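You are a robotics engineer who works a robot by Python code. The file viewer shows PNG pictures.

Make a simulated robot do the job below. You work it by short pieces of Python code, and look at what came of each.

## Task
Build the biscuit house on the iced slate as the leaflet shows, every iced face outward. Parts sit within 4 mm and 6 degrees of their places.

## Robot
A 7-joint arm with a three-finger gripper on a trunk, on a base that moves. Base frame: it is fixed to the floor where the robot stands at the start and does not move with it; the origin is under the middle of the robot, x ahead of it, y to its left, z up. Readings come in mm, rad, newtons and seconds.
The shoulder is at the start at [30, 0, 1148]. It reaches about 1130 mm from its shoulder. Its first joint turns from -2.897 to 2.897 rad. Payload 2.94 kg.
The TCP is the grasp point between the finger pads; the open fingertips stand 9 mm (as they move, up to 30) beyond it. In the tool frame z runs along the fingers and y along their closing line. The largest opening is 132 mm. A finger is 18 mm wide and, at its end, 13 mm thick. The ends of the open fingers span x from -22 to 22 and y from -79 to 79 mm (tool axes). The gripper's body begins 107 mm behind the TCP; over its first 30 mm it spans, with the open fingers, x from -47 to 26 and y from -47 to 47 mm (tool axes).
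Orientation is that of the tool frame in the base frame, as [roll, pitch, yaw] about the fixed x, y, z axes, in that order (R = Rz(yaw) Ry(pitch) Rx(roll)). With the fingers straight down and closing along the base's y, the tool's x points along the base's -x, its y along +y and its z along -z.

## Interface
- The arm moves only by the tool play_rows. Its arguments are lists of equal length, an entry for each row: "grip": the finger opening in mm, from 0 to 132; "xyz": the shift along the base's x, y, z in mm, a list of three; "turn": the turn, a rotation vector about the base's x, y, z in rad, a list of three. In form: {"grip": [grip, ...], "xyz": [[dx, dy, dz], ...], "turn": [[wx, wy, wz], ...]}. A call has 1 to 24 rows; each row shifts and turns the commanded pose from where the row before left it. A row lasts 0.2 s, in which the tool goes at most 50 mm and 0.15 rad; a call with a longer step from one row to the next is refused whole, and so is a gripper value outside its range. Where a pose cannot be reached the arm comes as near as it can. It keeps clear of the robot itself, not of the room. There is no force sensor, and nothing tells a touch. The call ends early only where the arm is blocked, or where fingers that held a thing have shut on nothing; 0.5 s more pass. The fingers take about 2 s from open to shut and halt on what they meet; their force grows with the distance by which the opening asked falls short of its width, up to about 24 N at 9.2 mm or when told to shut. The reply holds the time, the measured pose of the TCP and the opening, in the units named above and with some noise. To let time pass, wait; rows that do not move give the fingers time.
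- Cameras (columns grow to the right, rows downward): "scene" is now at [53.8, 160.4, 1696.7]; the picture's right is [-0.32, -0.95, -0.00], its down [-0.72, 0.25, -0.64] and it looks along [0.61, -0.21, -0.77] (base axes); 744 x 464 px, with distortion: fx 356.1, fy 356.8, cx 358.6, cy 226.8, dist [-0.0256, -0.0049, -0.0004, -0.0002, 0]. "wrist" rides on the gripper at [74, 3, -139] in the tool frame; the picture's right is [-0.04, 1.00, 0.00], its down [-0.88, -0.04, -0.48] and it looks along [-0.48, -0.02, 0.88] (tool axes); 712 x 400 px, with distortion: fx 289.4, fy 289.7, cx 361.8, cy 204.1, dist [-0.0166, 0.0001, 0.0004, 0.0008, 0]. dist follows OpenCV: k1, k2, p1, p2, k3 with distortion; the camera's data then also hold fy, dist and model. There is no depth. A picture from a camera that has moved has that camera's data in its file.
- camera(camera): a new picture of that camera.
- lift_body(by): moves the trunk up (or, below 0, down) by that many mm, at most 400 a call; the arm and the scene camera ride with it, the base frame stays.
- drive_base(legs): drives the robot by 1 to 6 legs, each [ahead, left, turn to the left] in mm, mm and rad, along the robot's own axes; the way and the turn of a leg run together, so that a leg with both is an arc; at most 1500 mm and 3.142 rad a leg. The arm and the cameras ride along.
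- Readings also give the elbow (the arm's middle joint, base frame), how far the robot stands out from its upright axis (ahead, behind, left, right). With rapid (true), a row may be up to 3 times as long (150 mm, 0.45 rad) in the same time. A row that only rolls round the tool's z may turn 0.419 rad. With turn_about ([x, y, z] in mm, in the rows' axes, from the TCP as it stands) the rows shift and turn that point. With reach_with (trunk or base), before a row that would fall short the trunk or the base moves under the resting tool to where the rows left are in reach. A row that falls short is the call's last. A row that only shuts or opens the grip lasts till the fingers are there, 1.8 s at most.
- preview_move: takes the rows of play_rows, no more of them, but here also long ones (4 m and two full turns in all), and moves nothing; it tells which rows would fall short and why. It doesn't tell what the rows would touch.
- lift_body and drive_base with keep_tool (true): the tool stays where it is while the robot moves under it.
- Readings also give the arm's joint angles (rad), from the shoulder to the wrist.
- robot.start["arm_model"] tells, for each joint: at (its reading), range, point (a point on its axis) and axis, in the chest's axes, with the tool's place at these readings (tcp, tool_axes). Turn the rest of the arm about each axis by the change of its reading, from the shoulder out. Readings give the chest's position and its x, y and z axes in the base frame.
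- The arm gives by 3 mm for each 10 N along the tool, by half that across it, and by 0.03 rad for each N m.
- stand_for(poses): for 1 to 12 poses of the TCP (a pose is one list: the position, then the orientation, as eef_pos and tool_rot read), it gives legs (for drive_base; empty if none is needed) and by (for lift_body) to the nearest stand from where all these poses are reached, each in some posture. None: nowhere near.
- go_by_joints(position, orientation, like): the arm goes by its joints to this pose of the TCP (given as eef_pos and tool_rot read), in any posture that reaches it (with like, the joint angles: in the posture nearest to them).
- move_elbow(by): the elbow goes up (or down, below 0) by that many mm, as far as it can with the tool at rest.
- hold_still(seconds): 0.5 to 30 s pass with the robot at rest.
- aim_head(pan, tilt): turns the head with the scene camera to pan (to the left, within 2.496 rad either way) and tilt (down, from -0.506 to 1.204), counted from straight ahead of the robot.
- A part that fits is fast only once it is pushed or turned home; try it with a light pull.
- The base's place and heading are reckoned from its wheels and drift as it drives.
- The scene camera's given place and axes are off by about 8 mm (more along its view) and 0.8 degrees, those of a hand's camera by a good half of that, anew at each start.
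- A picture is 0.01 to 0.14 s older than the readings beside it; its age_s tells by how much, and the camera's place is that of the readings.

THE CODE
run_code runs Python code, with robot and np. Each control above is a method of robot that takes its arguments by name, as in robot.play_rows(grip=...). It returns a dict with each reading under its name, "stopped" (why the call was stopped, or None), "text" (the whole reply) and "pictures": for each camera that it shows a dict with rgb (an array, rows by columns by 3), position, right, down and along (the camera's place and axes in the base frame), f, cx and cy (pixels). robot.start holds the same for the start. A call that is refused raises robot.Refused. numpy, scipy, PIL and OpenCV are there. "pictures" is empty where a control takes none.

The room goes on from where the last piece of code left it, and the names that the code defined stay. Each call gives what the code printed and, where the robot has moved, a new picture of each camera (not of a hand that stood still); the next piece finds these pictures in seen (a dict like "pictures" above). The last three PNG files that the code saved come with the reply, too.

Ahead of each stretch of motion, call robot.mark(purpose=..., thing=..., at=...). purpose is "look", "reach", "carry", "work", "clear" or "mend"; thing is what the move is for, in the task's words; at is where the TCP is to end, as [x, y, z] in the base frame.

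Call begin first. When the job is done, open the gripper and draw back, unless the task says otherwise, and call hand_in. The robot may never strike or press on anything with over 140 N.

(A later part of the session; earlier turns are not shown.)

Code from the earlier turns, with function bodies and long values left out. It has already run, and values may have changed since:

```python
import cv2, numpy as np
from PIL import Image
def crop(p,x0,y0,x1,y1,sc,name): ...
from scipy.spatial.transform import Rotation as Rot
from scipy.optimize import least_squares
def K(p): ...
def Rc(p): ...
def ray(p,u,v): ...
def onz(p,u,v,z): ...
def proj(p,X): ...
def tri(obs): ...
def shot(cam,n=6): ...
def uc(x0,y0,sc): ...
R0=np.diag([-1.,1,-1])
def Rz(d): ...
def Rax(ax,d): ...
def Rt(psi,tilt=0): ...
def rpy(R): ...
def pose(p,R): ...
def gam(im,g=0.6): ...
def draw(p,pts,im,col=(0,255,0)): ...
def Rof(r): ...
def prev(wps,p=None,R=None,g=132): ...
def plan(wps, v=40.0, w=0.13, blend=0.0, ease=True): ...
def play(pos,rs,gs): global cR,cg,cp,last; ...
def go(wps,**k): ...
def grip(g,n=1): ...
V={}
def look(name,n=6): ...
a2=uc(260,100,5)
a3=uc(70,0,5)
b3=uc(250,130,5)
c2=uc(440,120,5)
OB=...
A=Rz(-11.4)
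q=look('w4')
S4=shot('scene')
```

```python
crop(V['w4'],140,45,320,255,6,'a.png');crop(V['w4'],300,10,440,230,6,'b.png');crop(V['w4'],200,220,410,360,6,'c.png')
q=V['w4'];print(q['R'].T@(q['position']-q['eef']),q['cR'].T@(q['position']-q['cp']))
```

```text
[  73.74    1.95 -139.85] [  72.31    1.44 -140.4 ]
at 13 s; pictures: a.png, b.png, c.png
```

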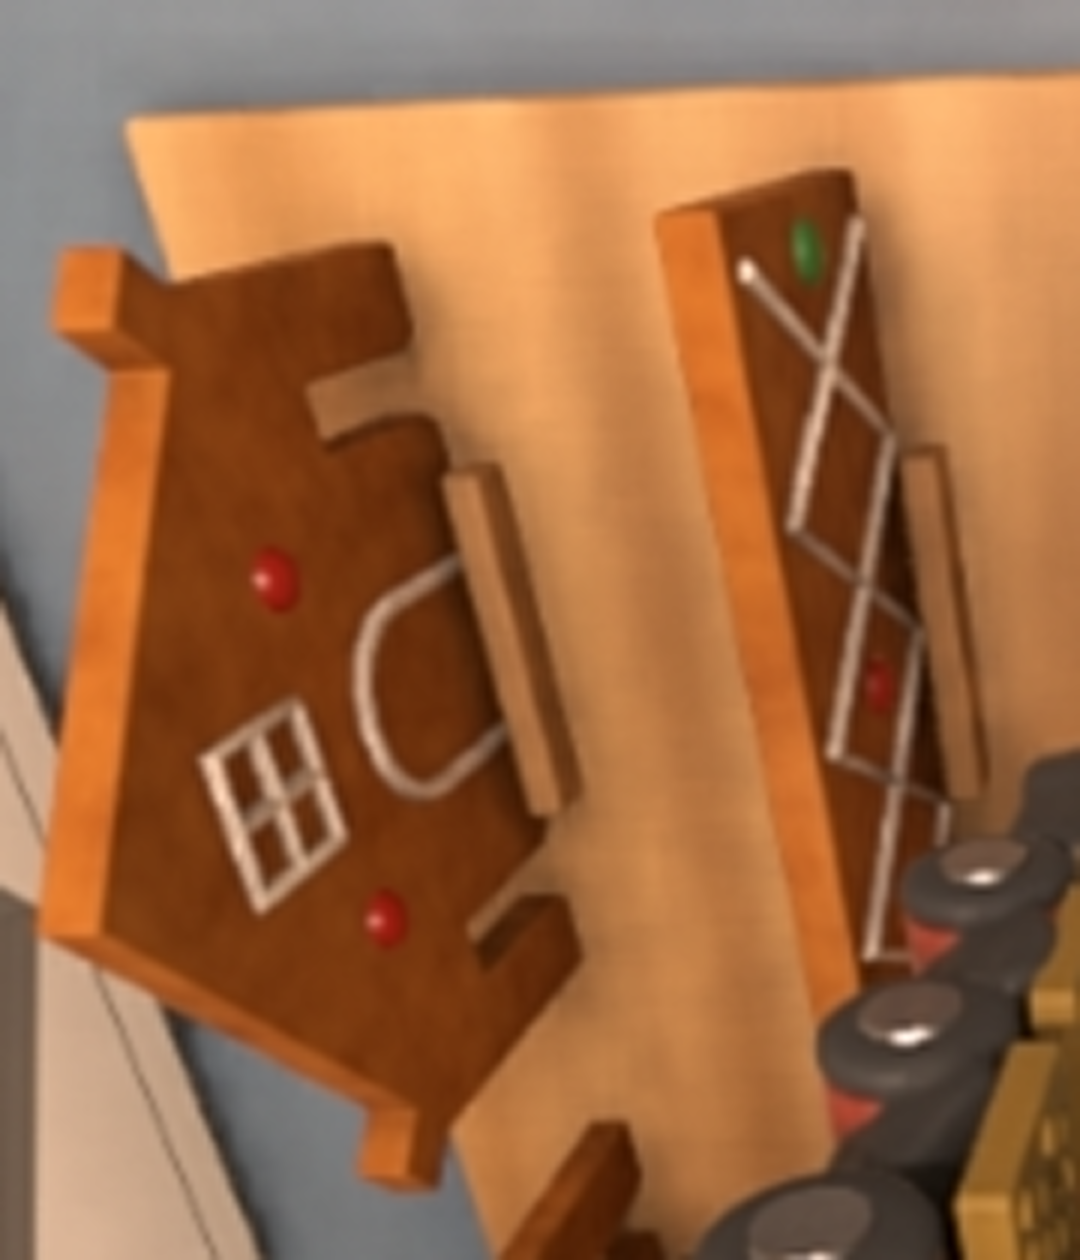

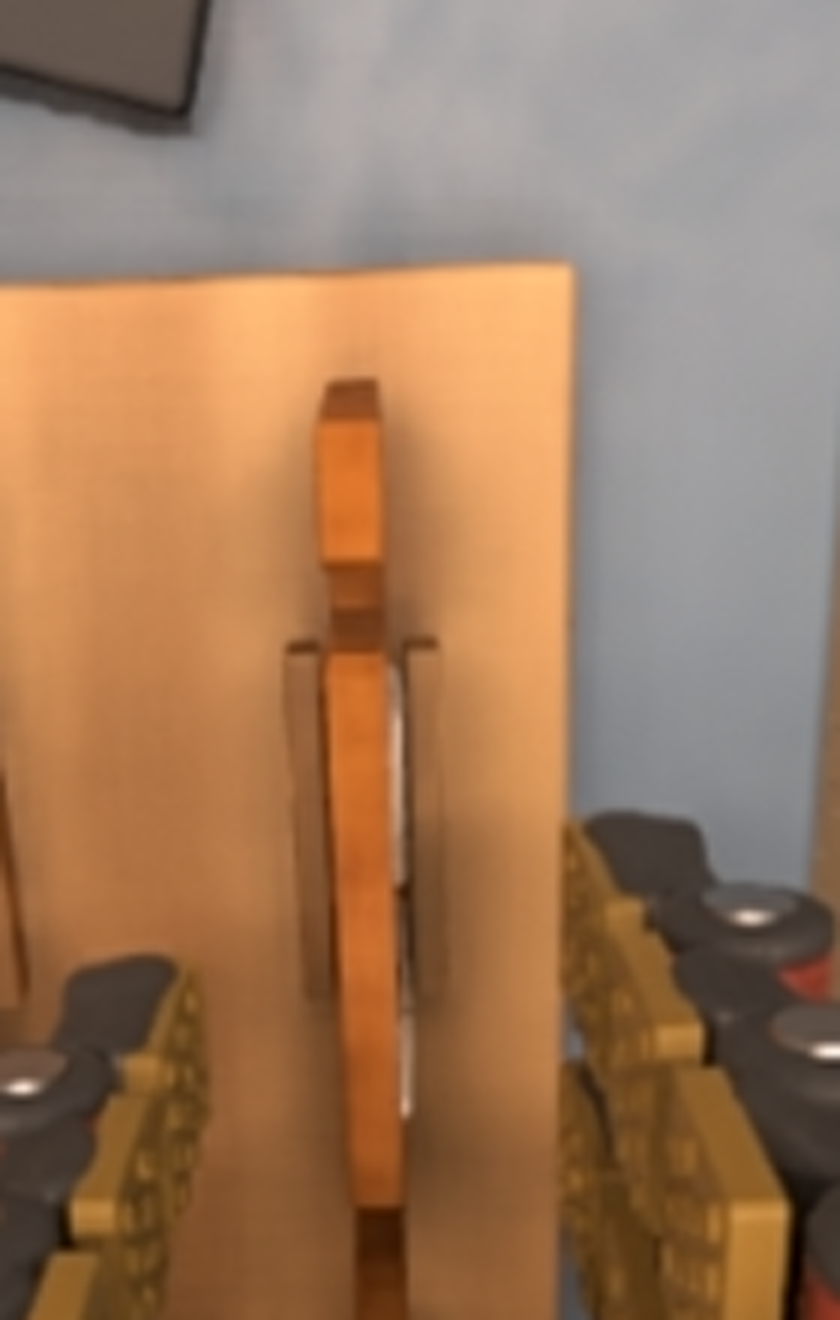

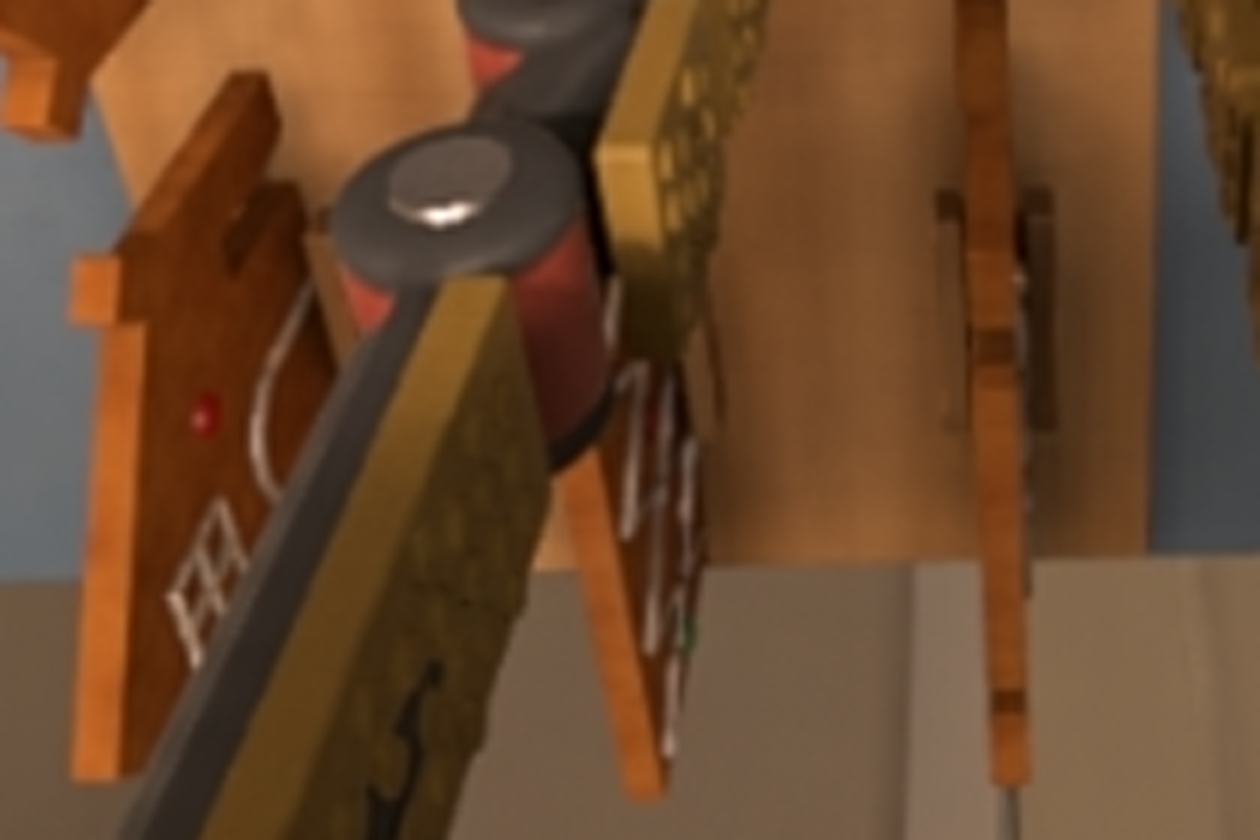

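```python
HE_R=Rot.from_matrix(np.array([V[k]['cR'].T@Rc(V[k]) for k in ['w2','w3','w4']])).mean().as_matrix();HE_t=np.array([74.,3,-139.3])
PM={};PR={}
def par(k,v,s): PM[k]=float(v);PR[k]=(float(v),s)
for i in range(3): par(f'he_t{i}',0,3);par(f'he_r{i}',0,0.4)
for k,v,s_ in [('t',6,1),('wL',59,4),('wH',54,4),('ws',40,4),('sw',8,2),('wd',27,4),('ch',1.5,1),('chz',3,1.5),('gs',37,4),('gd',27,4),('gW',51,4),('gH',96,5),('sl',38,5),('eh',9,3),('ew',6,3),('rL',61,4),('rW',54,4),
 ('su',83,4),('sv',83,4),('st',10,3),('bu',62.5,3),('bz',8,3),('bl',8,2),('bw',3,1),('rl',27,3),('ro',6.5,2),('rw',3,1),('rh',9,3),('rc',2,1),('rcz',3,1.5),('ka',90,5),('kb',143,5),('kz',882,8)]: par(k,v,s_)
def addpose(n,p,yaw,lean=0,pitch=0,sp=8,sr=(5,2,0.01),sz=None):
    par(n+'_x',p[0],sp);par(n+'_y',p[1],sp);par(n+'_z',p[2],sz or sp);par(n+'_yaw',yaw,sr[0]);par(n+'_lean',lean,sr[1]);par(n+'_pitch',pitch,sr[2])
def ab(a,b,z=0): return A@np.array([a,b,z])
OBJ={}  # name:(shape,parent)
addpose('slate',[708,-174,886],-27,sr=(5,0.15,0.15));OBJ['slate']=('slate',None)
addpose('rack',ab(714,232),78.6,sr=(5,0.1,0.1),sz=0.01);OBJ['rack']=('rack','kz')
for n,sh,a_,b_ in [('wR','wall',653,161),('wL','wall',653,302),('rR','roof',716,161),('rL','roof',716,302),('gR','gable',777,157),('gL','gable',777,297)]:
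    addpose(n,ab(a_,b_),78.6,sz=0.05);OBJ[n]=(sh,'kz')
def eul(y,p,l):
    y,p,l=np.radians([y,p,l]);cy,sy,cp_,sp,cl,sl=np.cos(y),np.sin(y),np.cos(p),np.sin(p),np.cos(l),np.sin(l)
    return np.array([[cy,-sy,0],[sy,cy,0],[0,0,1]])@np.array([[cp_,0,sp],[0,1,0],[-sp,0,cp_]])@np.array([[1,0,0],[0,cl,-sl],[0,sl,cl]])
def rv(P,n): return cv2.Rodrigues(np.radians([P[n+'0'],P[n+'1'],P[n+'2']]))[0]
def tv(P,n): return np.array([P[n+'0'],P[n+'1'],P[n+'2']])
def addview(k):
    q=V[k];q['Rm']=Rot.from_matrix(np.array([q['cR'],q['cR'],q['R'],Rc(q)@HE_R.T])).mean().as_matrix()
    for i in range(3): par(f'{k}_t{i}',0,0.5);par(f'{k}_r{i}',0,0.08)
def toolp(P,k): q=V[k];return q['cp']+tv(P,k+'_t'),rv(P,k+'_r')@q['Rm']
def camp(P,k):
    p,R=toolp(P,k);return p+R@(HE_t+tv(P,'he_t')),R@rv(P,'he_r')@HE_R
def opose(P,n,k=None):
    p=np.array([P[n+'_x'],P[n+'_y'],P[n+'_z']]);R=eul(P[n+'_yaw'],P[n+'_pitch'],P[n+'_lean']);pa=OBJ[n][1]
    if pa=='kz': p[2]+=P['kz']
    elif pa=='tool': tp,tR=toolp(P,k);tR=tR@R0;p=tp+tR@p;R=tR@R
    elif pa: tp,tR=opose(P,pa,k);p=tp+tR@p;R=tR@R
    return p,R
WI=V['w2']
def pj(c,X,I=WI):
    Xc=(np.atleast_2d(X)-c[0])@c[1];x=Xc[:,0]/Xc[:,2];y=Xc[:,1]/Xc[:,2];r2=x*x+y*y;k1,k2,p1,p2,_=I['dist'];d=1+k1*r2+k2*r2*r2
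    return np.c_[I['f']*(x*d+2*p1*x*y+p2*(r2+2*x*x))+I['cx'],I['fy']*(y*d+p1*(r2+2*y*y)+2*p2*x*y)+I['cy']]
def cam(k):
    c=camp(PM,k);q=dict(V[k]);q['position']=c[0];q['right'],q['down'],q['along']=c[1].T;return q
def half(P,sh):
    h=P['sw']/2;c=P['ch'];cz=P['chz']
    if sh=='wall':
        s,H=P['ws'],P['wH'];return [(P['wL'],0),(P['wL'],H),(s+h+c,H),(s+h,H-cz),(s+h,P['wd']),(s-h,P['wd']),(s-h,H-cz),(s-h-c,H)]
    if sh=='roof': return [(P['rL'],0),(P['rL'],P['rW'])]
    s=P['gs'];a=np.radians(P['sl']);e=np.array([P['gW'],P['gH']-P['gW']*np.tan(a)]);n=np.array([np.sin(a),np.cos(a)]);t=np.array([-np.cos(a),np.sin(a)])
    return [(s-h-c,0),(s-h,cz),(s-h,P['gd']),(s+h,P['gd']),(s+h,cz),(s+h+c,0),(P['gW'],0),tuple(e),tuple(e+n*P['eh']),tuple(e+n*P['eh']+t*P['ew']),tuple(e+t*P['ew']),(0,P['gH'])]
def prism(poly,y0,y1): poly=np.array(poly,float);n=len(poly);return np.r_[np.c_[poly[:,0],np.full(n,y0),poly[:,1]],np.c_[poly[:,0],np.full(n,y1),poly[:,1]]]
def shape(P,sh):
    if sh in('wall','roof','gable'):
        h=half(P,sh);m=[(-x,z) for x,z in h[::-1]]
        if sh=='gable': m=m[1:]
        return [prism(h+m,P['t']/2,-P['t']/2)]
    if sh=='rack': return [prism([(P['kb'],-4),(P['kb'],0),(-P['kb'],0),(-P['kb'],-4)],P['ka'],-P['ka'])]
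    L=[prism([(P['su'],-P['st']),(P['su'],0),(-P['su'],0),(-P['su'],-P['st'])],P['sv'],-P['sv'])]
    def bead(c,w,h,sg): return [(c+sg*w,0),(c+sg*w,h),(c-sg*(w-P['rc']),h),(c-sg*w,h-P['rcz']),(c-sg*w,0)]
    for sv in(1,-1):
        for sg in(1,-1):
            L.append(prism(bead(sv*P['gs']+sg*P['ro'],P['rw'],P['rh'],sg),P['rl'],-P['rl'])[:,[1,0,2]])
            L.append(prism(bead(sg*P['bu'],P['bw'],P['bz'],sg),sv*P['gs']+P['bl'],sv*P['gs']-P['bl']))
    return L
def vert(P,n,i,sx,sy):
    x,z=half(P,OBJ[n][0])[i];return np.array([sx*x,sy*P['t']/2,z])
PTS=[]
def pt(k,n,spec,uv,s=0.4):
    f=spec if callable(spec) else (lambda P,n=n,spec=spec:vert(P,n,*spec))
    PTS.append((k,n,f,np.array(uv),s))
EDG={}
def resid(P,views=None,detail=False):
    out=[];C={};O={};SH={}
    for k,n,f,uv,s in PTS:
        if views and k not in views: continue
        if k not in C: C[k]=camp(P,k)
        if (n,k) not in O: O[n,k]=toolp(P,k) if n=='tool' else ((np.zeros(3),np.eye(3)) if n=='world' else opose(P,n,k))
        p,R=O[n,k];e=pj(C[k],p+R@np.array(f(P)))[0]-uv;out.append(e/s)
        if detail and abs(e).max()>detail: print(k,n,np.array(f(P)),e)
    for (k,n),E in EDG.items():
        if views and k not in views: continue
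        if k not in C: C[k]=camp(P,k)
        sh=OBJ[n][0]
        if sh not in SH: SH[sh]=np.vstack(shape(P,sh))
        p,R=opose(P,n,k);X=SH[sh][E['i']]*(1-E['f'])[:,None]+SH[sh][E['j']]*E['f'][:,None]
        e=((pj(C[k],X@R.T+p)-E['uv'])*E['n']).sum(1);out.append(e/E['s'])
        if detail: print('edges',k,n,len(e),'med abs',round(float(np.median(abs(e))),2))
    return np.concatenate(out)
SD={}
def fit(free=None,views=None):
    keys=[k for k in PM if PR[k][1]>0.02 and (free is None or any(k==f or k.startswith(f+'_') for f in free))]
    m=np.array([PR[k][0] for k in keys]);s=np.array([PR[k][1] for k in keys])
    def F(x):
        P=dict(PM);P.update(zip(keys,x));r=resid(P,views);r=np.sign(r)*np.sqrt(2.25*np.log1p(r*r/2.25))
        return np.r_[r,(x-m)/s]
    r=least_squares(F,[PM[k] for k in keys],x_scale=s,max_nfev=40);PM.update(zip(keys,map(float,r.x)))
    SD.update(zip(keys,np.sqrt(np.diag(np.linalg.inv(r.jac.T@r.jac)))));return r.cost
def show(*names):
    for f in names: print(' '.join(f"{k}={PM[k]:.2f}({SD.get(k,0):.2f})" for k in PM if (k.startswith(f+'_') if f else '_' not in k)))
for k in ['w2','w3','w4']: addview(k)
a4=uc(140,45,6);b4=uc(300,10,6);c4=uc(200,220,6)
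sc_=lambda a,b:(lambda P:[a*P['su'],b*P['sv'],0]);st_=lambda a,b:(lambda P:[a*(P['bu']+0.5),b*P['gs'],P['bz']]);rk_=lambda a,b:(lambda P:[a*P['kb'],b*P['ka'],0])
for k,f,uv in [('w2',sc_(1,-1),a2(36,716)),('w2',sc_(-1,1),a2(1034,397)),('w2',sc_(1,1),a2(667,938)),('w2',sc_(-1,-1),a2(289,50)),('w3',sc_(1,-1),a3(46,205)),('w3',sc_(-1,1),a3(1365,774)),('w4',sc_(-1,1),b4(186,112))]: pt(k,'slate',f,uv)
for n,a_,b_ in [('stNR',-1,-1),('stNL',-1,1),('stFR',1,-1),('stFL',1,1)]:
    pt('w2','slate',st_(a_,b_),OB[n][0],0.8);pt('w3','slate',st_(a_,b_),OB[n][1],0.8)
for k,f,uv in [('w2',rk_(-1,1),c2(299,70)),('w2',rk_(-1,-1),c2(24,783)),('w3',rk_(-1,1),b3(731,52)),('w3',rk_(-1,-1),b3(40,522)),('w3',rk_(1,1),b3(1301,910)),('w4',rk_(-1,1),b4(575,264)),('w4',rk_(-1,-1),a4(125,121)),('w4',rk_(1,1),c4(1147,553))]: pt(k,'rack',f,uv)
for k,n,sp,uv in [('w2','wR',(1,1,-1),c2(1056,453)),('w2','wR',(7,1,-1),c2(930,430)),('w2','wL',(1,-1,-1),c2(1170,472)),('w2','wL',(1,-1,1),c2(1193,446)),('w2','wL',(0,-1,1),c2(937,314)),
 ('w3','wR',(1,-1,-1),b3(650,323)),('w3','wR',(1,-1,1),b3(680,308)),('w3','wR',(1,1,-1),b3(985,768)),('w3','wR',(1,1,1),b3(1008,757)),('w3','wR',(0,-1,1),b3(657,181)),('w3','wR',(0,-1,-1),b3(633,196)),('w3','wR',(7,1,-1),b3(922,686)),('w3','wR',(2,-1,-1),b3(693,384)),('w3','wR',(7,-1,-1),b3(722,424)),
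 ('w3','wL',(1,-1,-1),b3(1044,843)),('w3','wL',(1,1,-1),b3(1270,1137)),('w3','wL',(1,1,1),b3(1294,1129)),('w3','wL',(0,-1,1),b3(994,644)),
 ('w4','wR',(1,-1,-1),b4(316,423)),('w4','wR',(1,-1,1),b4(381,419)),('w4','wR',(0,-1,1),b4(377,378)),('w4','wR',(0,-1,-1),b4(328,381)),('w4','wR',(2,-1,1),b4(384,561)),('w4','wR',(7,-1,1),b4(388,652)),('w4','wR',(7,1,1),b4(403,1206)),('w4','wR',(7,1,-1),b4(353,1207)),
 ('w4','wL',(1,1,-1),c4(993,787)),('w4','wL',(1,1,1),c4(1030,786)),('w4','wL',(1,-1,-1),c4(969,252)),('w4','wL',(7,-1,-1),c4(973,367)),('w4','wL',(7,1,-1),c4(990,690)),
 ('w3','rR',(1,-1,-1),b3(336,504)),('w3','rR',(1,-1,1),b3(360,490)),('w3','rR',(1,1,-1),b3(715,910)),('w3','rR',(1,1,1),b3(738,899)),('w3','rR',(0,-1,1),b3(397,340)),
 ('w4','rR',(1,-1,-1),a4(656,215)),('w4','rR',(1,-1,1),a4(718,209)),('w4','rR',(0,-1,1),a4(850,168)),
 ('w3','rL',(1,-1,1),b3(783,950)),('w3','rL',(1,1,1),b3(1049,1225)),('w3','rL',(1,1,-1),b3(1027,1236)),('w3','rL',(0,-1,1),b3(759,756)),('w4','rL',(1,1,-1),c4(629,799)),('w4','rL',(1,1,1),c4(665,797)),
 ('w2','gR',(11,1,-1),c2(543,1073)),('w2','gR',(8,-1,-1),c2(175,886)),('w2','gR',(6,-1,1),c2(128,700)),('w2','gR',(9,-1,-1),c2(216,911)),('w2','gR',(10,-1,1),c2(242,871)),('w2','gR',(2,-1,1),c2(252,777)),
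 ('w3','gR',(11,1,-1),b3(254,1022)),('w3','gR',(11,1,1),b3(280,1012)),('w3','gR',(8,-1,-1),b3(80,668)),('w3','gR',(9,-1,-1),b3(96,714)),('w3','gR',(10,-1,1),b3(151,692)),('w3','gR',(6,-1,1),b3(191,510)),('w3','gR',(6,1,1),b3(486,803)),('w3','gR',(8,1,1),b3(489,1006)),('w3','gR',(9,1,-1),b3(449,1024)),
 ('w4','gR',(11,1,-1),a4(40,935)),('w4','gR',(11,1,1),a4(101,934)),('w4','gR',(8,-1,-1),a4(64,249)),('w4','gR',(8,-1,1),a4(123,248)),('w4','gR',(9,-1,-1),a4(52,332)),('w4','gR',(9,-1,1),a4(113,331)),('w4','gR',(10,-1,-1),a4(110,373)),('w4','gR',(10,-1,1),a4(168,372)),('w4','gR',(6,-1,1),a4(390,241)),('w4','gR',(6,1,1),a4(583,958)),('w4','gR',(10,1,1),a4(418,1107)),('w4','gR',(9,1,1),a4(408,1178)),('w4','gR',(9,1,-1),a4(359,1178)),('w4','gR',(8,1,1),a4(437,1190)),('w4','gR',(3,-1,1),a4(305,385)),('w4','gR',(2,-1,1),a4(325,443)),('w4','gR',(2,1,1),a4(467,930)),('w4','gR',(3,1,1),a4(484,972)),
 ('w2','gL',(11,1,-1),c2(1180,1145)),('w2','gL',(11,1,1),c2(1201,1126)),('w2','gL',(9,1,-1),c2(1250,1034)),('w3','gL',(6,-1,1),b3(561,879)),('w3','gL',(8,-1,-1),b3(525,1066)),('w3','gL',(9,-1,-1),b3(540,1106)),
 ('w4','gL',(11,1,-1),c4(73,781)),('w4','gL',(11,1,1),c4(119,780)),('w4','gL',(8,-1,-1),c4(73,258)),('w4','gL',(9,-1,-1),c4(70,323)),('w4','gL',(9,-1,1),c4(116,322)),('w4','gL',(6,-1,1),c4(267,71))]: pt(k,n,sp,uv)
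t1=uc(60,170,4);t2=uc(460,140,4)
par('pw',9,0.7);par('pz',9,0.7);par('py',66,0.7);par('px',13,0.5)
for f,uv in [(lambda P:[P['pw'],-P['py'],P['pz']],t1(729,70)),(lambda P:[-P['pw'],-P['py'],P['pz']],t1(758,178)),(lambda P:[P['px']+P['pw'],P['py'],P['pz']],t2(122,67)),(lambda P:[P['px']-P['pw'],P['py'],P['pz']],t2(101,192)),(lambda P:[-P['px']+P['pw'],P['py'],P['pz']],t2(85,243)),(lambda P:[-P['px']-P['pw'],P['py'],P['pz']],t2(71,343))]: pt('w2','tool',f,uv,0.7)
import time;t0=time.time()
print(fit(),fit(),time.time()-t0);show('','he','slate','rack','wR','wL','rR','rL','gR','gL','w2','w3','w4');_=resid(PM,detail=0.8)
```

```text
81.66188722576567 81.66188694769572 24.649186372756958
t=6.23(0.10) wL=59.38(0.35) wH=57.76(0.45) ws=39.74(0.26) sw=7.12(0.34) wd=27.00(4.00) ch=2.14(0.26) chz=3.00(1.50) gs=37.97(0.23) gd=29.64(0.44) gW=54.94(0.30) gH=96.40(0.52) sl=40.31(0.17) eh=8.99(0.20) ew=9.17(0.18) rL=61.90(0.44) rW=57.53(0.65) su=83.54(0.48) sv=83.52(0.45) st=10.00(3.00) bu=63.40(0.46) bz=9.29(0.65) bl=8.00(2.00) bw=3.00(1.00) rl=27.00(3.00) ro=6.50(2.00) rw=3.00(1.00) rh=9.00(3.00) rc=2.00(1.00) rcz=3.00(1.50) ka=92.59(0.47) kb=141.66(0.77) kz=870.61(1.76) pw=8.70(0.21) pz=8.68(0.68) py=67.13(0.44) px=12.86(0.24)
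he_t0=-0.04(0.56) he_r0=0.09(0.09) he_t1=-0.52(0.43) he_r1=0.08(0.08) he_t2=2.54(1.11) he_r2=-0.25(0.15)
slate_x=712.03(0.95) slate_y=-175.36(0.59) slate_z=873.87(1.85) slate_yaw=-26.96(0.19) slate_lean=-0.01(0.13) slate_pitch=-0.05(0.14)
rack_x=749.97(0.83) rack_y=85.10(1.19) rack_z=0.00(0.00) rack_yaw=78.32(0.17) rack_lean=-0.02(0.10) rack_pitch=-0.04(0.10)
wR_x=673.73(0.60) wR_y=29.90(0.81) wR_z=-0.00(0.05) wR_yaw=78.21(0.20) wR_lean=-0.41(0.25) wR_pitch=0.00(0.00)
wL_x=702.46(0.81) wL_y=169.86(1.48) wL_z=0.00(0.05) wL_yaw=78.45(0.22) wL_lean=-0.17(0.39) wL_pitch=0.00(0.00)
rR_x=737.01(0.84) rR_y=17.05(0.90) rR_z=0.01(0.05) rR_yaw=78.07(0.25) rR_lean=-0.29(0.40) rR_pitch=0.00(0.00)
rL_x=764.21(1.07) rL_y=156.84(1.57) rL_z=-0.00(0.05) rL_yaw=78.91(0.29) rL_lean=1.56(0.69) rL_pitch=0.00(0.00)
gR_x=799.59(1.03) gR_y=3.78(0.88) gR_z=-0.00(0.05) gR_yaw=78.41(0.18) gR_lean=-0.59(0.21) gR_pitch=0.00(0.00)
gL_x=828.06(1.22) gL_y=142.99(1.48) gL_z=0.00(0.05) gL_yaw=78.34(0.36) gL_lean=-0.19(0.34) gL_pitch=0.00(0.00)
w2_t0=0.36(0.42) w2_r0=0.02(0.07) w2_t1=0.27(0.44) w2_r1=0.01(0.07) w2_t2=0.61(0.39) w2_r2=-0.00(0.06)
w3_t0=-0.09(0.33) w3_r0=-0.05(0.06) w3_t1=0.14(0.33) w3_r1=-0.02(0.07) w3_t2=-0.50(0.34) w3_r2=0.01(0.06)
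w4_t0=-0.40(0.42) w4_r0=0.03(0.07) w4_t1=-0.46(0.42) w4_r1=0.05(0.07) w4_t2=-0.02(0.37) w4_r2=-0.03(0.06)
w2 slate [-83.54 -83.52   0.  ] [-0.96  0.  ]
w4 slate [-83.54  83.52   0.  ] [-1.88 -0.12]
w3 wR [59.38  3.12 57.76] [ 1.06 -0.68]
w3 wR [-34.04  -3.12  57.76] [1.55 1.73]
w4 wR [-34.04   3.12  57.76] [-0.08  2.8 ]
w4 wL [-34.04  -3.12  57.76] [0.23 3.27]
w2 gR [-34.41   3.12  29.64] [0.21 3.1 ]
w4 gR [-53.76   3.12  62.58] [-0.36 -0.98]
w4 gR [53.76  3.12 62.58] [-0.43 -0.82]
w2 tool [ 4.16 67.13  8.68] [-0.8  -1.15]
w2 tool [-4.16 67.13  8.68] [ 0.85 -0.54]
at 13 s; pictures: none, as the robot has not moved
```

```python
def pedges(n): return [(i,(i+1)%n) for i in range(n)]+[(n+i,n+(i+1)%n) for i in range(n)]+[(i,n+i) for i in range(n)]
def faces(Vs):
    n=len(Vs)//2;return [Vs[:n],Vs[n:]]+[Vs[[i,(i+1)%n,n+(i+1)%n,n+i]] for i in range(n)]
def inpoly(pts,poly):
    x,y=pts.T;c=np.zeros(len(x),bool)
    for i in range(len(poly)):
        (x1,y1),(x2,y2)=poly[i],poly[i-1]
        if y1!=y2: c^=((y1>y)!=(y2>y))&(x<(x2-x1)*(y-y1)/(y2-y1)+x1)
    return c
def wprisms(P,n,k):
    p,R=opose(P,n,k);return [v@R.T+p for v in shape(P,OBJ[n][0])]
def hidden(o,X,prs):
    D=X-o;L=np.linalg.norm(D,axis=1);D=D/L[:,None];h=np.zeros(len(X),bool)
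    for Vs in prs:
        for f in faces(Vs):
            nrm=np.cross(f-f[0],np.roll(f,-1,0)-f[0]).sum(0);nn=np.linalg.norm(nrm)
            if nn<1e-6: continue
            nrm/=nn;den=D@nrm;t=((f[0]-o)@nrm)/np.where(abs(den)<1e-9,1e-9,den);m=(t>0)&(t<L-0.05)&~h
            if m.any():
                ax=[i for i in range(3) if i!=np.argmax(abs(nrm))];h[np.where(m)[0][inpoly((o+D[m]*t[m,None])[:,ax],f[:,ax])]]=True
    return h
def samples(n,k,objs,step=1.0,c=None,margin=0):
    c=c or camp(PM,k);prs=wprisms(PM,n,k);allp=sum([wprisms(PM,m,k) for m in objs],[]);W=np.vstack(prs);I=[];J=[];Fr=[];off=0
    for Vs in prs:
        for i,j in pedges(len(Vs)//2):
            L=np.linalg.norm(Vs[i]-Vs[j])
            if L<2*margin+0.1: continue
            m=max(1,int((L-2*margin)/step));f=(margin+(np.arange(m)+.5)/m*(L-2*margin))/L;I+=[off+i]*m;J+=[off+j]*m;Fr+=list(f)
        off+=len(Vs)
    I,J,Fr=map(np.array,(I,J,Fr));X=W[I]*(1-Fr)[:,None]+W[J]*Fr[:,None];Xc=(X-c[0])@c[1];ok=~hidden(c[0],X,allp)&(Xc[:,2]>0.45*np.linalg.norm(Xc,axis=1))
    D=W[J]-W[I];D/=np.linalg.norm(D,axis=1)[:,None]
    return I[ok],J[ok],Fr[ok],X[ok],D[ok]
def overlay(k,objs,box,sc,name,edges=True):
    x0,y0,x1,y1=box;im=cv2.resize(V[k]['rgb'][y0:y1,x0:x1],None,fx=sc,fy=sc,interpolation=cv2.INTER_CUBIC);c=camp(PM,k)
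    for n in objs:
        X=samples(n,k,objs,1.5)[3]
        if len(X)==0: continue
        for u,v in (pj(c,X)-[x0,y0]+.5)*sc-.5: cv2.circle(im,(int(round(u)),int(round(v))),1,(0,255,255),-1)
        if edges and (k,n) in EDG:
            for u,v in (EDG[k,n]['uv']-[x0,y0]+.5)*sc-.5: cv2.circle(im,(int(round(u)),int(round(v))),2,(0,0,255),-1)
    Image.fromarray(im).save(name)
ALL=['slate','rack','wR','wL','rR','rL','gR','gL']
PTS=[p for p in PTS if not(p[0]=='w2' and p[1]=='gR' and abs(p[2](PM)[2]-PM['gd'])<1e-6)]
overlay('w4',ALL,(140,10,410,260),5,'a.png');overlay('w3',ALL,(70,0,350,210),5,'b.png');overlay('w3',ALL,(250,130,520,400),5,'c.png')
```

```text
at 13 s; pictures: a.png, b.png, c.png
```

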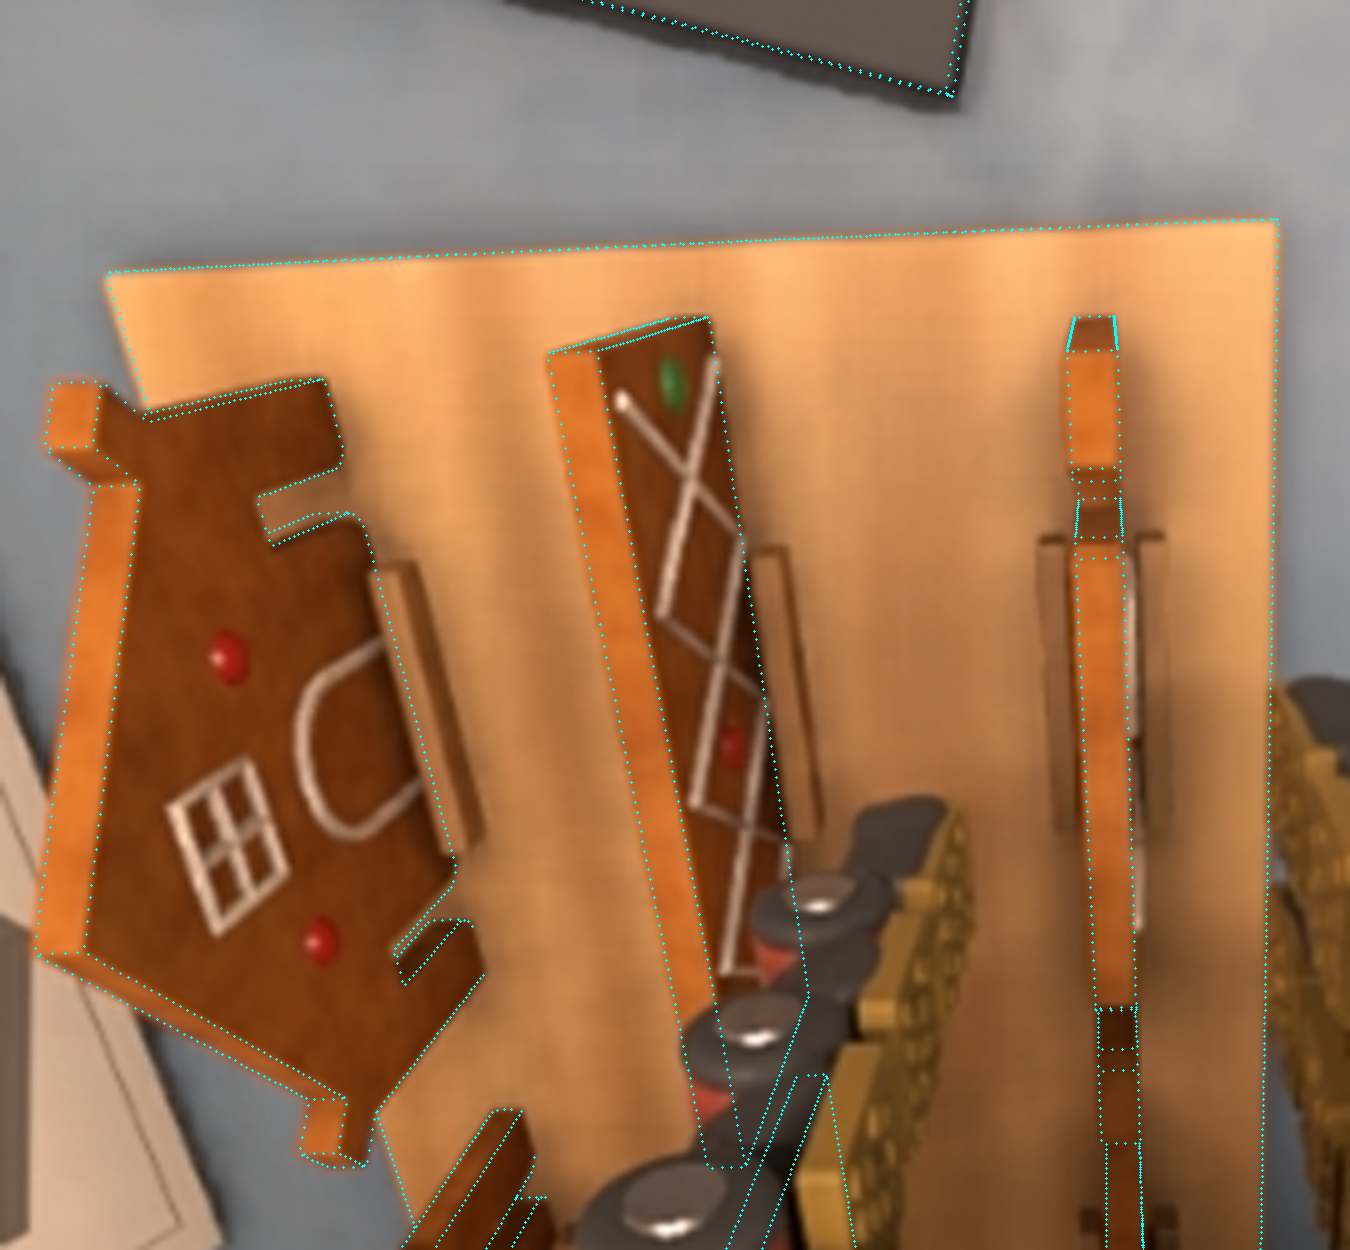

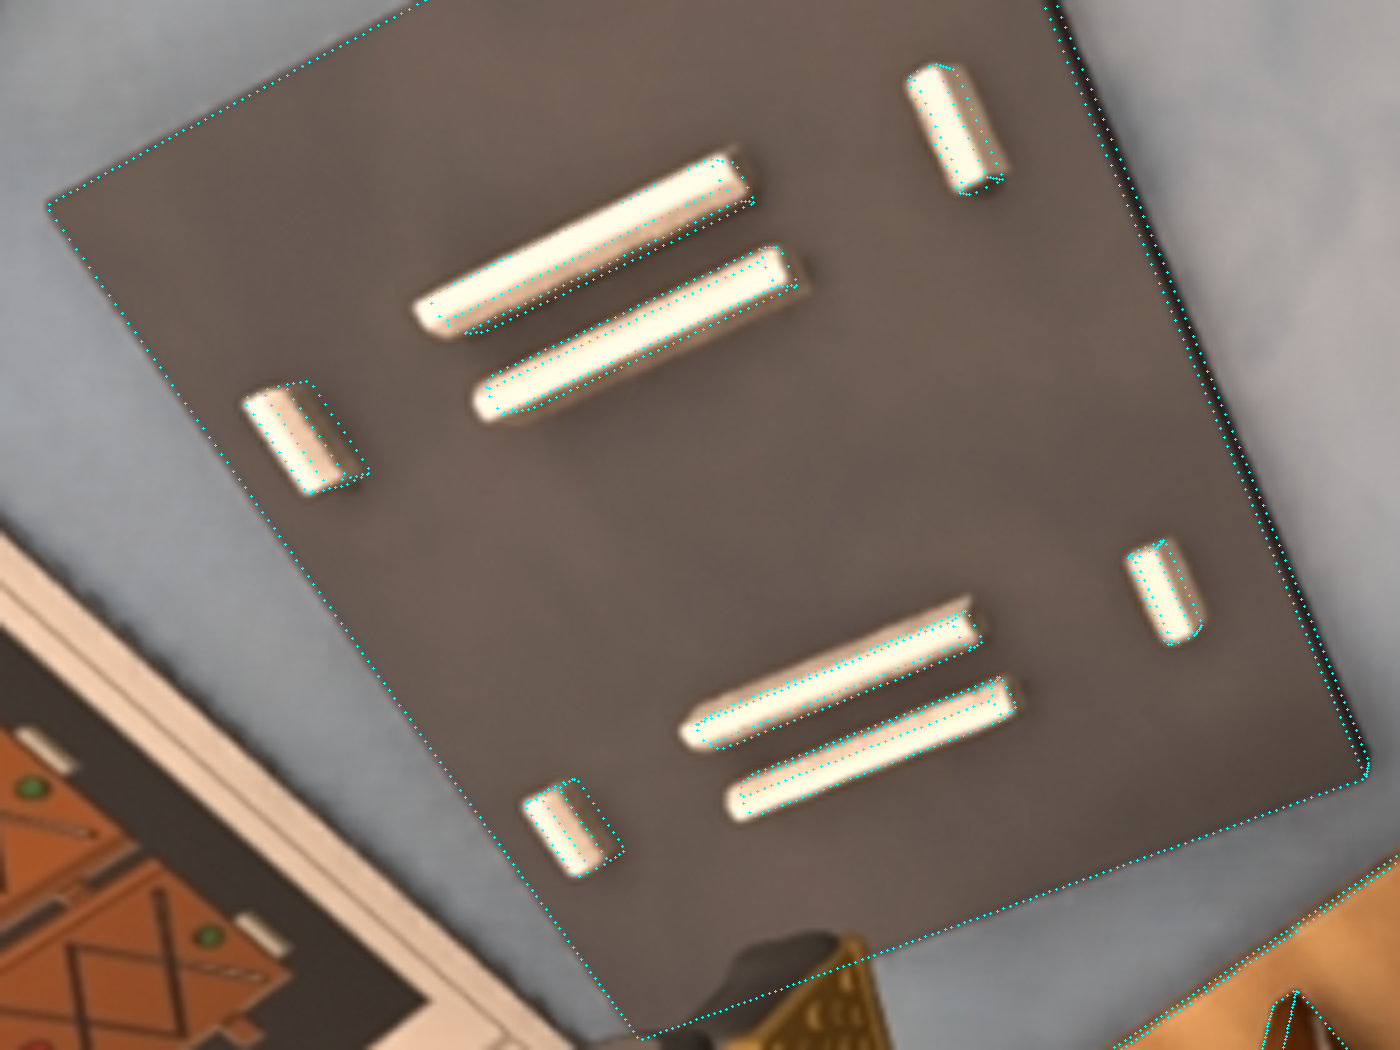

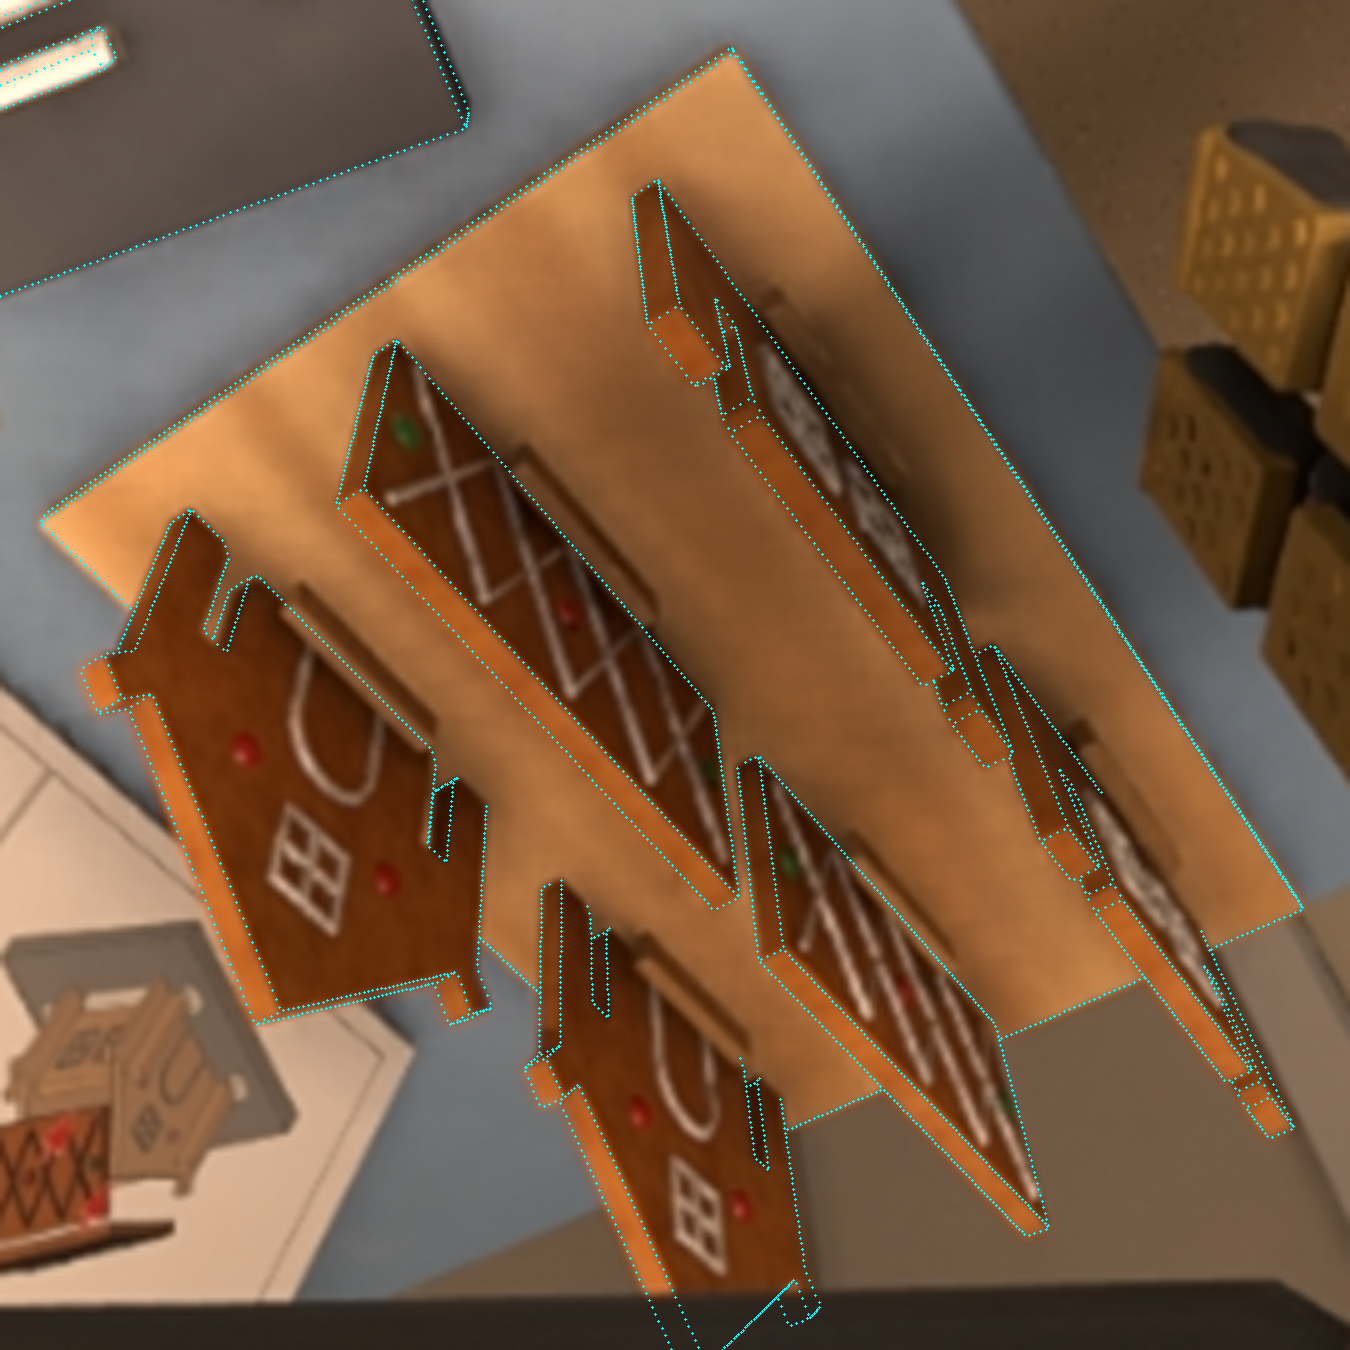

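```python
from scipy.ndimage import map_coordinates
new=[]
for p in PTS:
    X=np.array(p[2](PM))
    if p[1] in('wR','wL') and abs(X[0]+34.04)<0.1: p=(p[0],p[1],(lambda P,n=p[1],sy=np.sign(X[1]):vert(P,n,6,-1,sy)),p[3],p[4])
    new.append(p)
PTS=new
MASK={132:[[(60,400),(70,300),(135,240),(180,205),(240,180),(255,215),(200,310),(160,335),(200,400)],[(485,148),(530,152),(620,220),(695,240),(640,400),(520,400),(530,320),(474,230)],[(0,382),(712,382),(712,400),(0,400)]],
 36:[[(195,400),(250,250),(285,185),(335,164),(340,200),(310,295),(270,400)],[(390,140),(425,142),(485,215),(560,360),(630,400),(450,400),(405,300),(390,220)],[(0,382),(712,382),(712,400),(0,400)]]}
def mask(polys):
    m=np.zeros((400,712),np.uint8)
    for p in polys: cv2.fillPoly(m,[np.array(p,np.int32)],1)
    m[:3]=1;m[:,:3]=1;m[:,-3:]=1;return m
def snap(k,n,objs,polys,rng=1.6,thr=9,sel=None,s=0.7,step=3):
    c=camp(PM,k);I,J,Fr,X,D=samples(n,k,objs,step,margin=1.2)
    EDG.pop((k,n),None)
    if len(X)==0: return
    uv=pj(c,X);d=pj(c,X+D*.1)-uv;fo=np.linalg.norm(d,axis=1)*10;d/=np.linalg.norm(d,axis=1)[:,None];nn=np.c_[-d[:,1],d[:,0]]
    # all dense model edge points, to reject ambiguous neighbours
    al=np.vstack([pj(c,x) for x in [samples(m,k,objs,0.5)[3] for m in objs] if len(x)])
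    m=mask(polys);im=V[k]['rgb'].astype(float);im=255*(im/255)**1.5;ts=np.arange(-rng,rng+.01,0.1);keep=[];UV=[]
    for a in range(len(X)):
        u,v=uv[a]
        if not(3<u<708 and 3<v<396) or m[int(v),int(u)] or fo[a]<0.25: continue
        if sel is not None and not sel(I[a],J[a],X[a]): continue
        rel=al-uv[a];dn=abs(rel@nn[a]);dt=abs(rel@d[a])
        if ((dt<0.6)&(dn>0.45)&(dn<2.4)).any(): continue
        g=0
        for o in(-0.8,0,0.8):
            pp=uv[a]+o*d[a]+ts[:,None]*nn[a];g=g+np.array([map_coordinates(im[...,ch],(pp+.6*nn[a])[:,::-1].T,order=1)-map_coordinates(im[...,ch],(pp-.6*nn[a])[:,::-1].T,order=1) for ch in range(3)])
        g=np.linalg.norm(g,axis=0)/3.6;b=np.argmax(g)
        if g[b]<thr or b<2 or b>len(ts)-3: continue
        w=np.clip(g-0.75*g[b],0,None)*(abs(ts-ts[b])<0.9);keep.append(a);UV.append(uv[a]+nn[a]*(w@ts/w.sum()))
    if keep: EDG[k,n]=dict(i=I[keep],j=J[keep],f=Fr[keep],uv=np.array(UV),n=nn[keep],s=s)
PM['rl']=29;PM['ro']=7;PM['rw']=3.5;PM['rh']=11;PM['chz']=2.2;PM['st']=8
norail=lambda i,j,X: X[2]>PM['kz']+12
for it in range(2):
    for k,g in [('w2',132),('w3',132),('w4',36)]:
        for n in ALL: snap(k,n,ALL,MASK[g],sel=None if n in('slate','rack') else norail,step=5 if n in('slate','rack') else 3)
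    print(fit())
show('','he','slate','rack','wR','wL','rR','rL','gR','gL','w2','w3','w4');_=resid(PM,detail=1.0)
overlay('w2',ALL,(290,130,440,285),7,'a.png',False);overlay('w3',ALL,(110,0,330,190),6,'b.png',False);crop(V['w4'],0,20,150,280,5,'c.png')
```

```text
194.3763291353481
210.61408466665046
t=6.65(0.05) wL=59.51(0.30) wH=58.41(0.41) ws=39.63(0.22) sw=8.38(0.24) wd=27.94(2.38) ch=1.86(0.19) chz=2.66(0.27) gs=37.53(0.18) gd=30.26(0.40) gW=55.25(0.26) gH=96.55(0.49) sl=40.26(0.12) eh=8.72(0.13) ew=9.43(0.14) rL=61.79(0.34) rW=57.91(0.49) su=83.12(0.40) sv=83.50(0.37) st=6.59(2.60) bu=63.40(0.32) bz=8.82(0.33) bl=7.90(0.15) bw=2.83(0.16) rl=29.55(0.22) ro=6.87(0.11) rw=2.71(0.11) rh=9.28(0.35) rc=1.63(0.21) rcz=3.27(0.41) ka=92.94(0.42) kb=142.09(0.66) kz=869.99(1.72) pw=8.67(0.21) pz=8.68(0.68) py=67.05(0.44) px=12.86(0.24)
he_t0=-0.19(0.52) he_r0=-0.01(0.08) he_t1=-0.80(0.39) he_r1=0.10(0.07) he_t2=2.69(1.10) he_r2=-0.25(0.15)
slate_x=711.03(0.89) slate_y=-175.17(0.53) slate_z=875.66(1.71) slate_yaw=-26.91(0.16) slate_lean=0.04(0.10) slate_pitch=-0.02(0.12)
rack_x=750.33(0.79) rack_y=85.93(1.11) rack_z=0.00(0.00) rack_yaw=78.34(0.16) rack_lean=-0.05(0.09) rack_pitch=-0.07(0.08)
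wR_x=673.61(0.56) wR_y=30.29(0.78) wR_z=0.00(0.05) wR_yaw=78.29(0.17) wR_lean=-0.08(0.18) wR_pitch=0.00(0.00)
wL_x=702.05(0.74) wL_y=170.13(1.39) wL_z=0.00(0.05) wL_yaw=78.43(0.17) wL_lean=0.31(0.25) wL_pitch=0.00(0.00)
rR_x=736.97(0.79) rR_y=17.21(0.84) rR_z=0.01(0.05) rR_yaw=78.23(0.18) rR_lean=-0.04(0.29) rR_pitch=0.00(0.00)
rL_x=765.41(0.93) rL_y=156.92(1.46) rL_z=-0.00(0.05) rL_yaw=78.32(0.18) rL_lean=0.23(0.31) rL_pitch=0.00(0.00)
gR_x=799.78(1.00) gR_y=3.99(0.88) gR_z=0.00(0.05) gR_yaw=78.44(0.17) gR_lean=-0.37(0.16) gR_pitch=0.00(0.00)
gL_x=828.54(1.11) gL_y=143.45(1.44) gL_z=-0.00(0.05) gL_yaw=78.44(0.21) gL_lean=-0.30(0.18) gL_pitch=0.00(0.00)
w2_t0=0.52(0.42) w2_r0=0.02(0.07) w2_t1=0.26(0.44) w2_r1=0.00(0.07) w2_t2=0.21(0.35) w2_r2=0.04(0.05)
w3_t0=-0.30(0.31) w3_r0=-0.05(0.05) w3_t1=0.03(0.31) w3_r1=-0.01(0.06) w3_t2=-0.30(0.31) w3_r2=-0.02(0.05)
w4_t0=-0.34(0.41) w4_r0=0.03(0.07) w4_t1=-0.35(0.41) w4_r1=0.05(0.06) w4_t2=0.17(0.33) w4_r2=-0.04(0.05)
w2 slate [-83.12 -83.5    0.  ] [-1.7  -0.41]
w3 slate [ 83.12 -83.5    0.  ] [-1.27 -0.3 ]
w3 slate [-83.12  83.5    0.  ] [0.17 1.06]
w4 slate [-83.12  83.5    0.  ] [-1.39 -0.88]
w2 wR [33.59 -3.32 58.41] [-0.29  1.11]
w3 wR [-59.51  -3.32  58.41] [-1.03  0.89]
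w3 wR [59.51  3.32 58.41] [ 1.31 -0.38]
w3 wL [-59.51  -3.32  58.41] [-1.07 -0.36]
w4 gR [53.69  3.32 62.51] [-0.33 -1.12]
w4 gR [-33.34   3.32  30.26] [0.17 2.01]
w2 gL [53.69 -3.32 62.51] [-1.06 -0.56]
w2 tool [ 4.2  67.05  8.68] [-0.8  -1.29]
edges w2 slate 215 med abs 0.11
edges w2 rack 11 med abs 0.06
edges w2 wR 37 med abs 0.14
edges w2 wL 36 med abs 0.09
edges w2 rL 23 med abs 0.09
edges w2 gR 52 med abs 0.09
edges w2 gL 32 med abs 0.15
edges w3 slate 148 med abs 0.11
edges w3 rack 142 med abs 0.12
edges w3 wR 97 med abs 0.11
edges w3 wL 65 med abs 0.11
edges w3 rR 97 med abs 0.09
edges w3 rL 99 med abs 0.05
edges w3 gR 91 med abs 0.15
edges w3 gL 66 med abs 0.05
edges w4 slate 27 med abs 0.17
edges w4 rack 130 med abs 0.2
edges w4 wR 75 med abs 0.24
edges w4 wL 113 med abs 0.2
edges w4 rR 55 med abs 0.07
edges w4 rL 37 med abs 0.09
edges w4 gR 117 med abs 0.09
edges w4 gL 70 med abs 0.09
at 13 s; pictures: a.png, b.png, c.png
```

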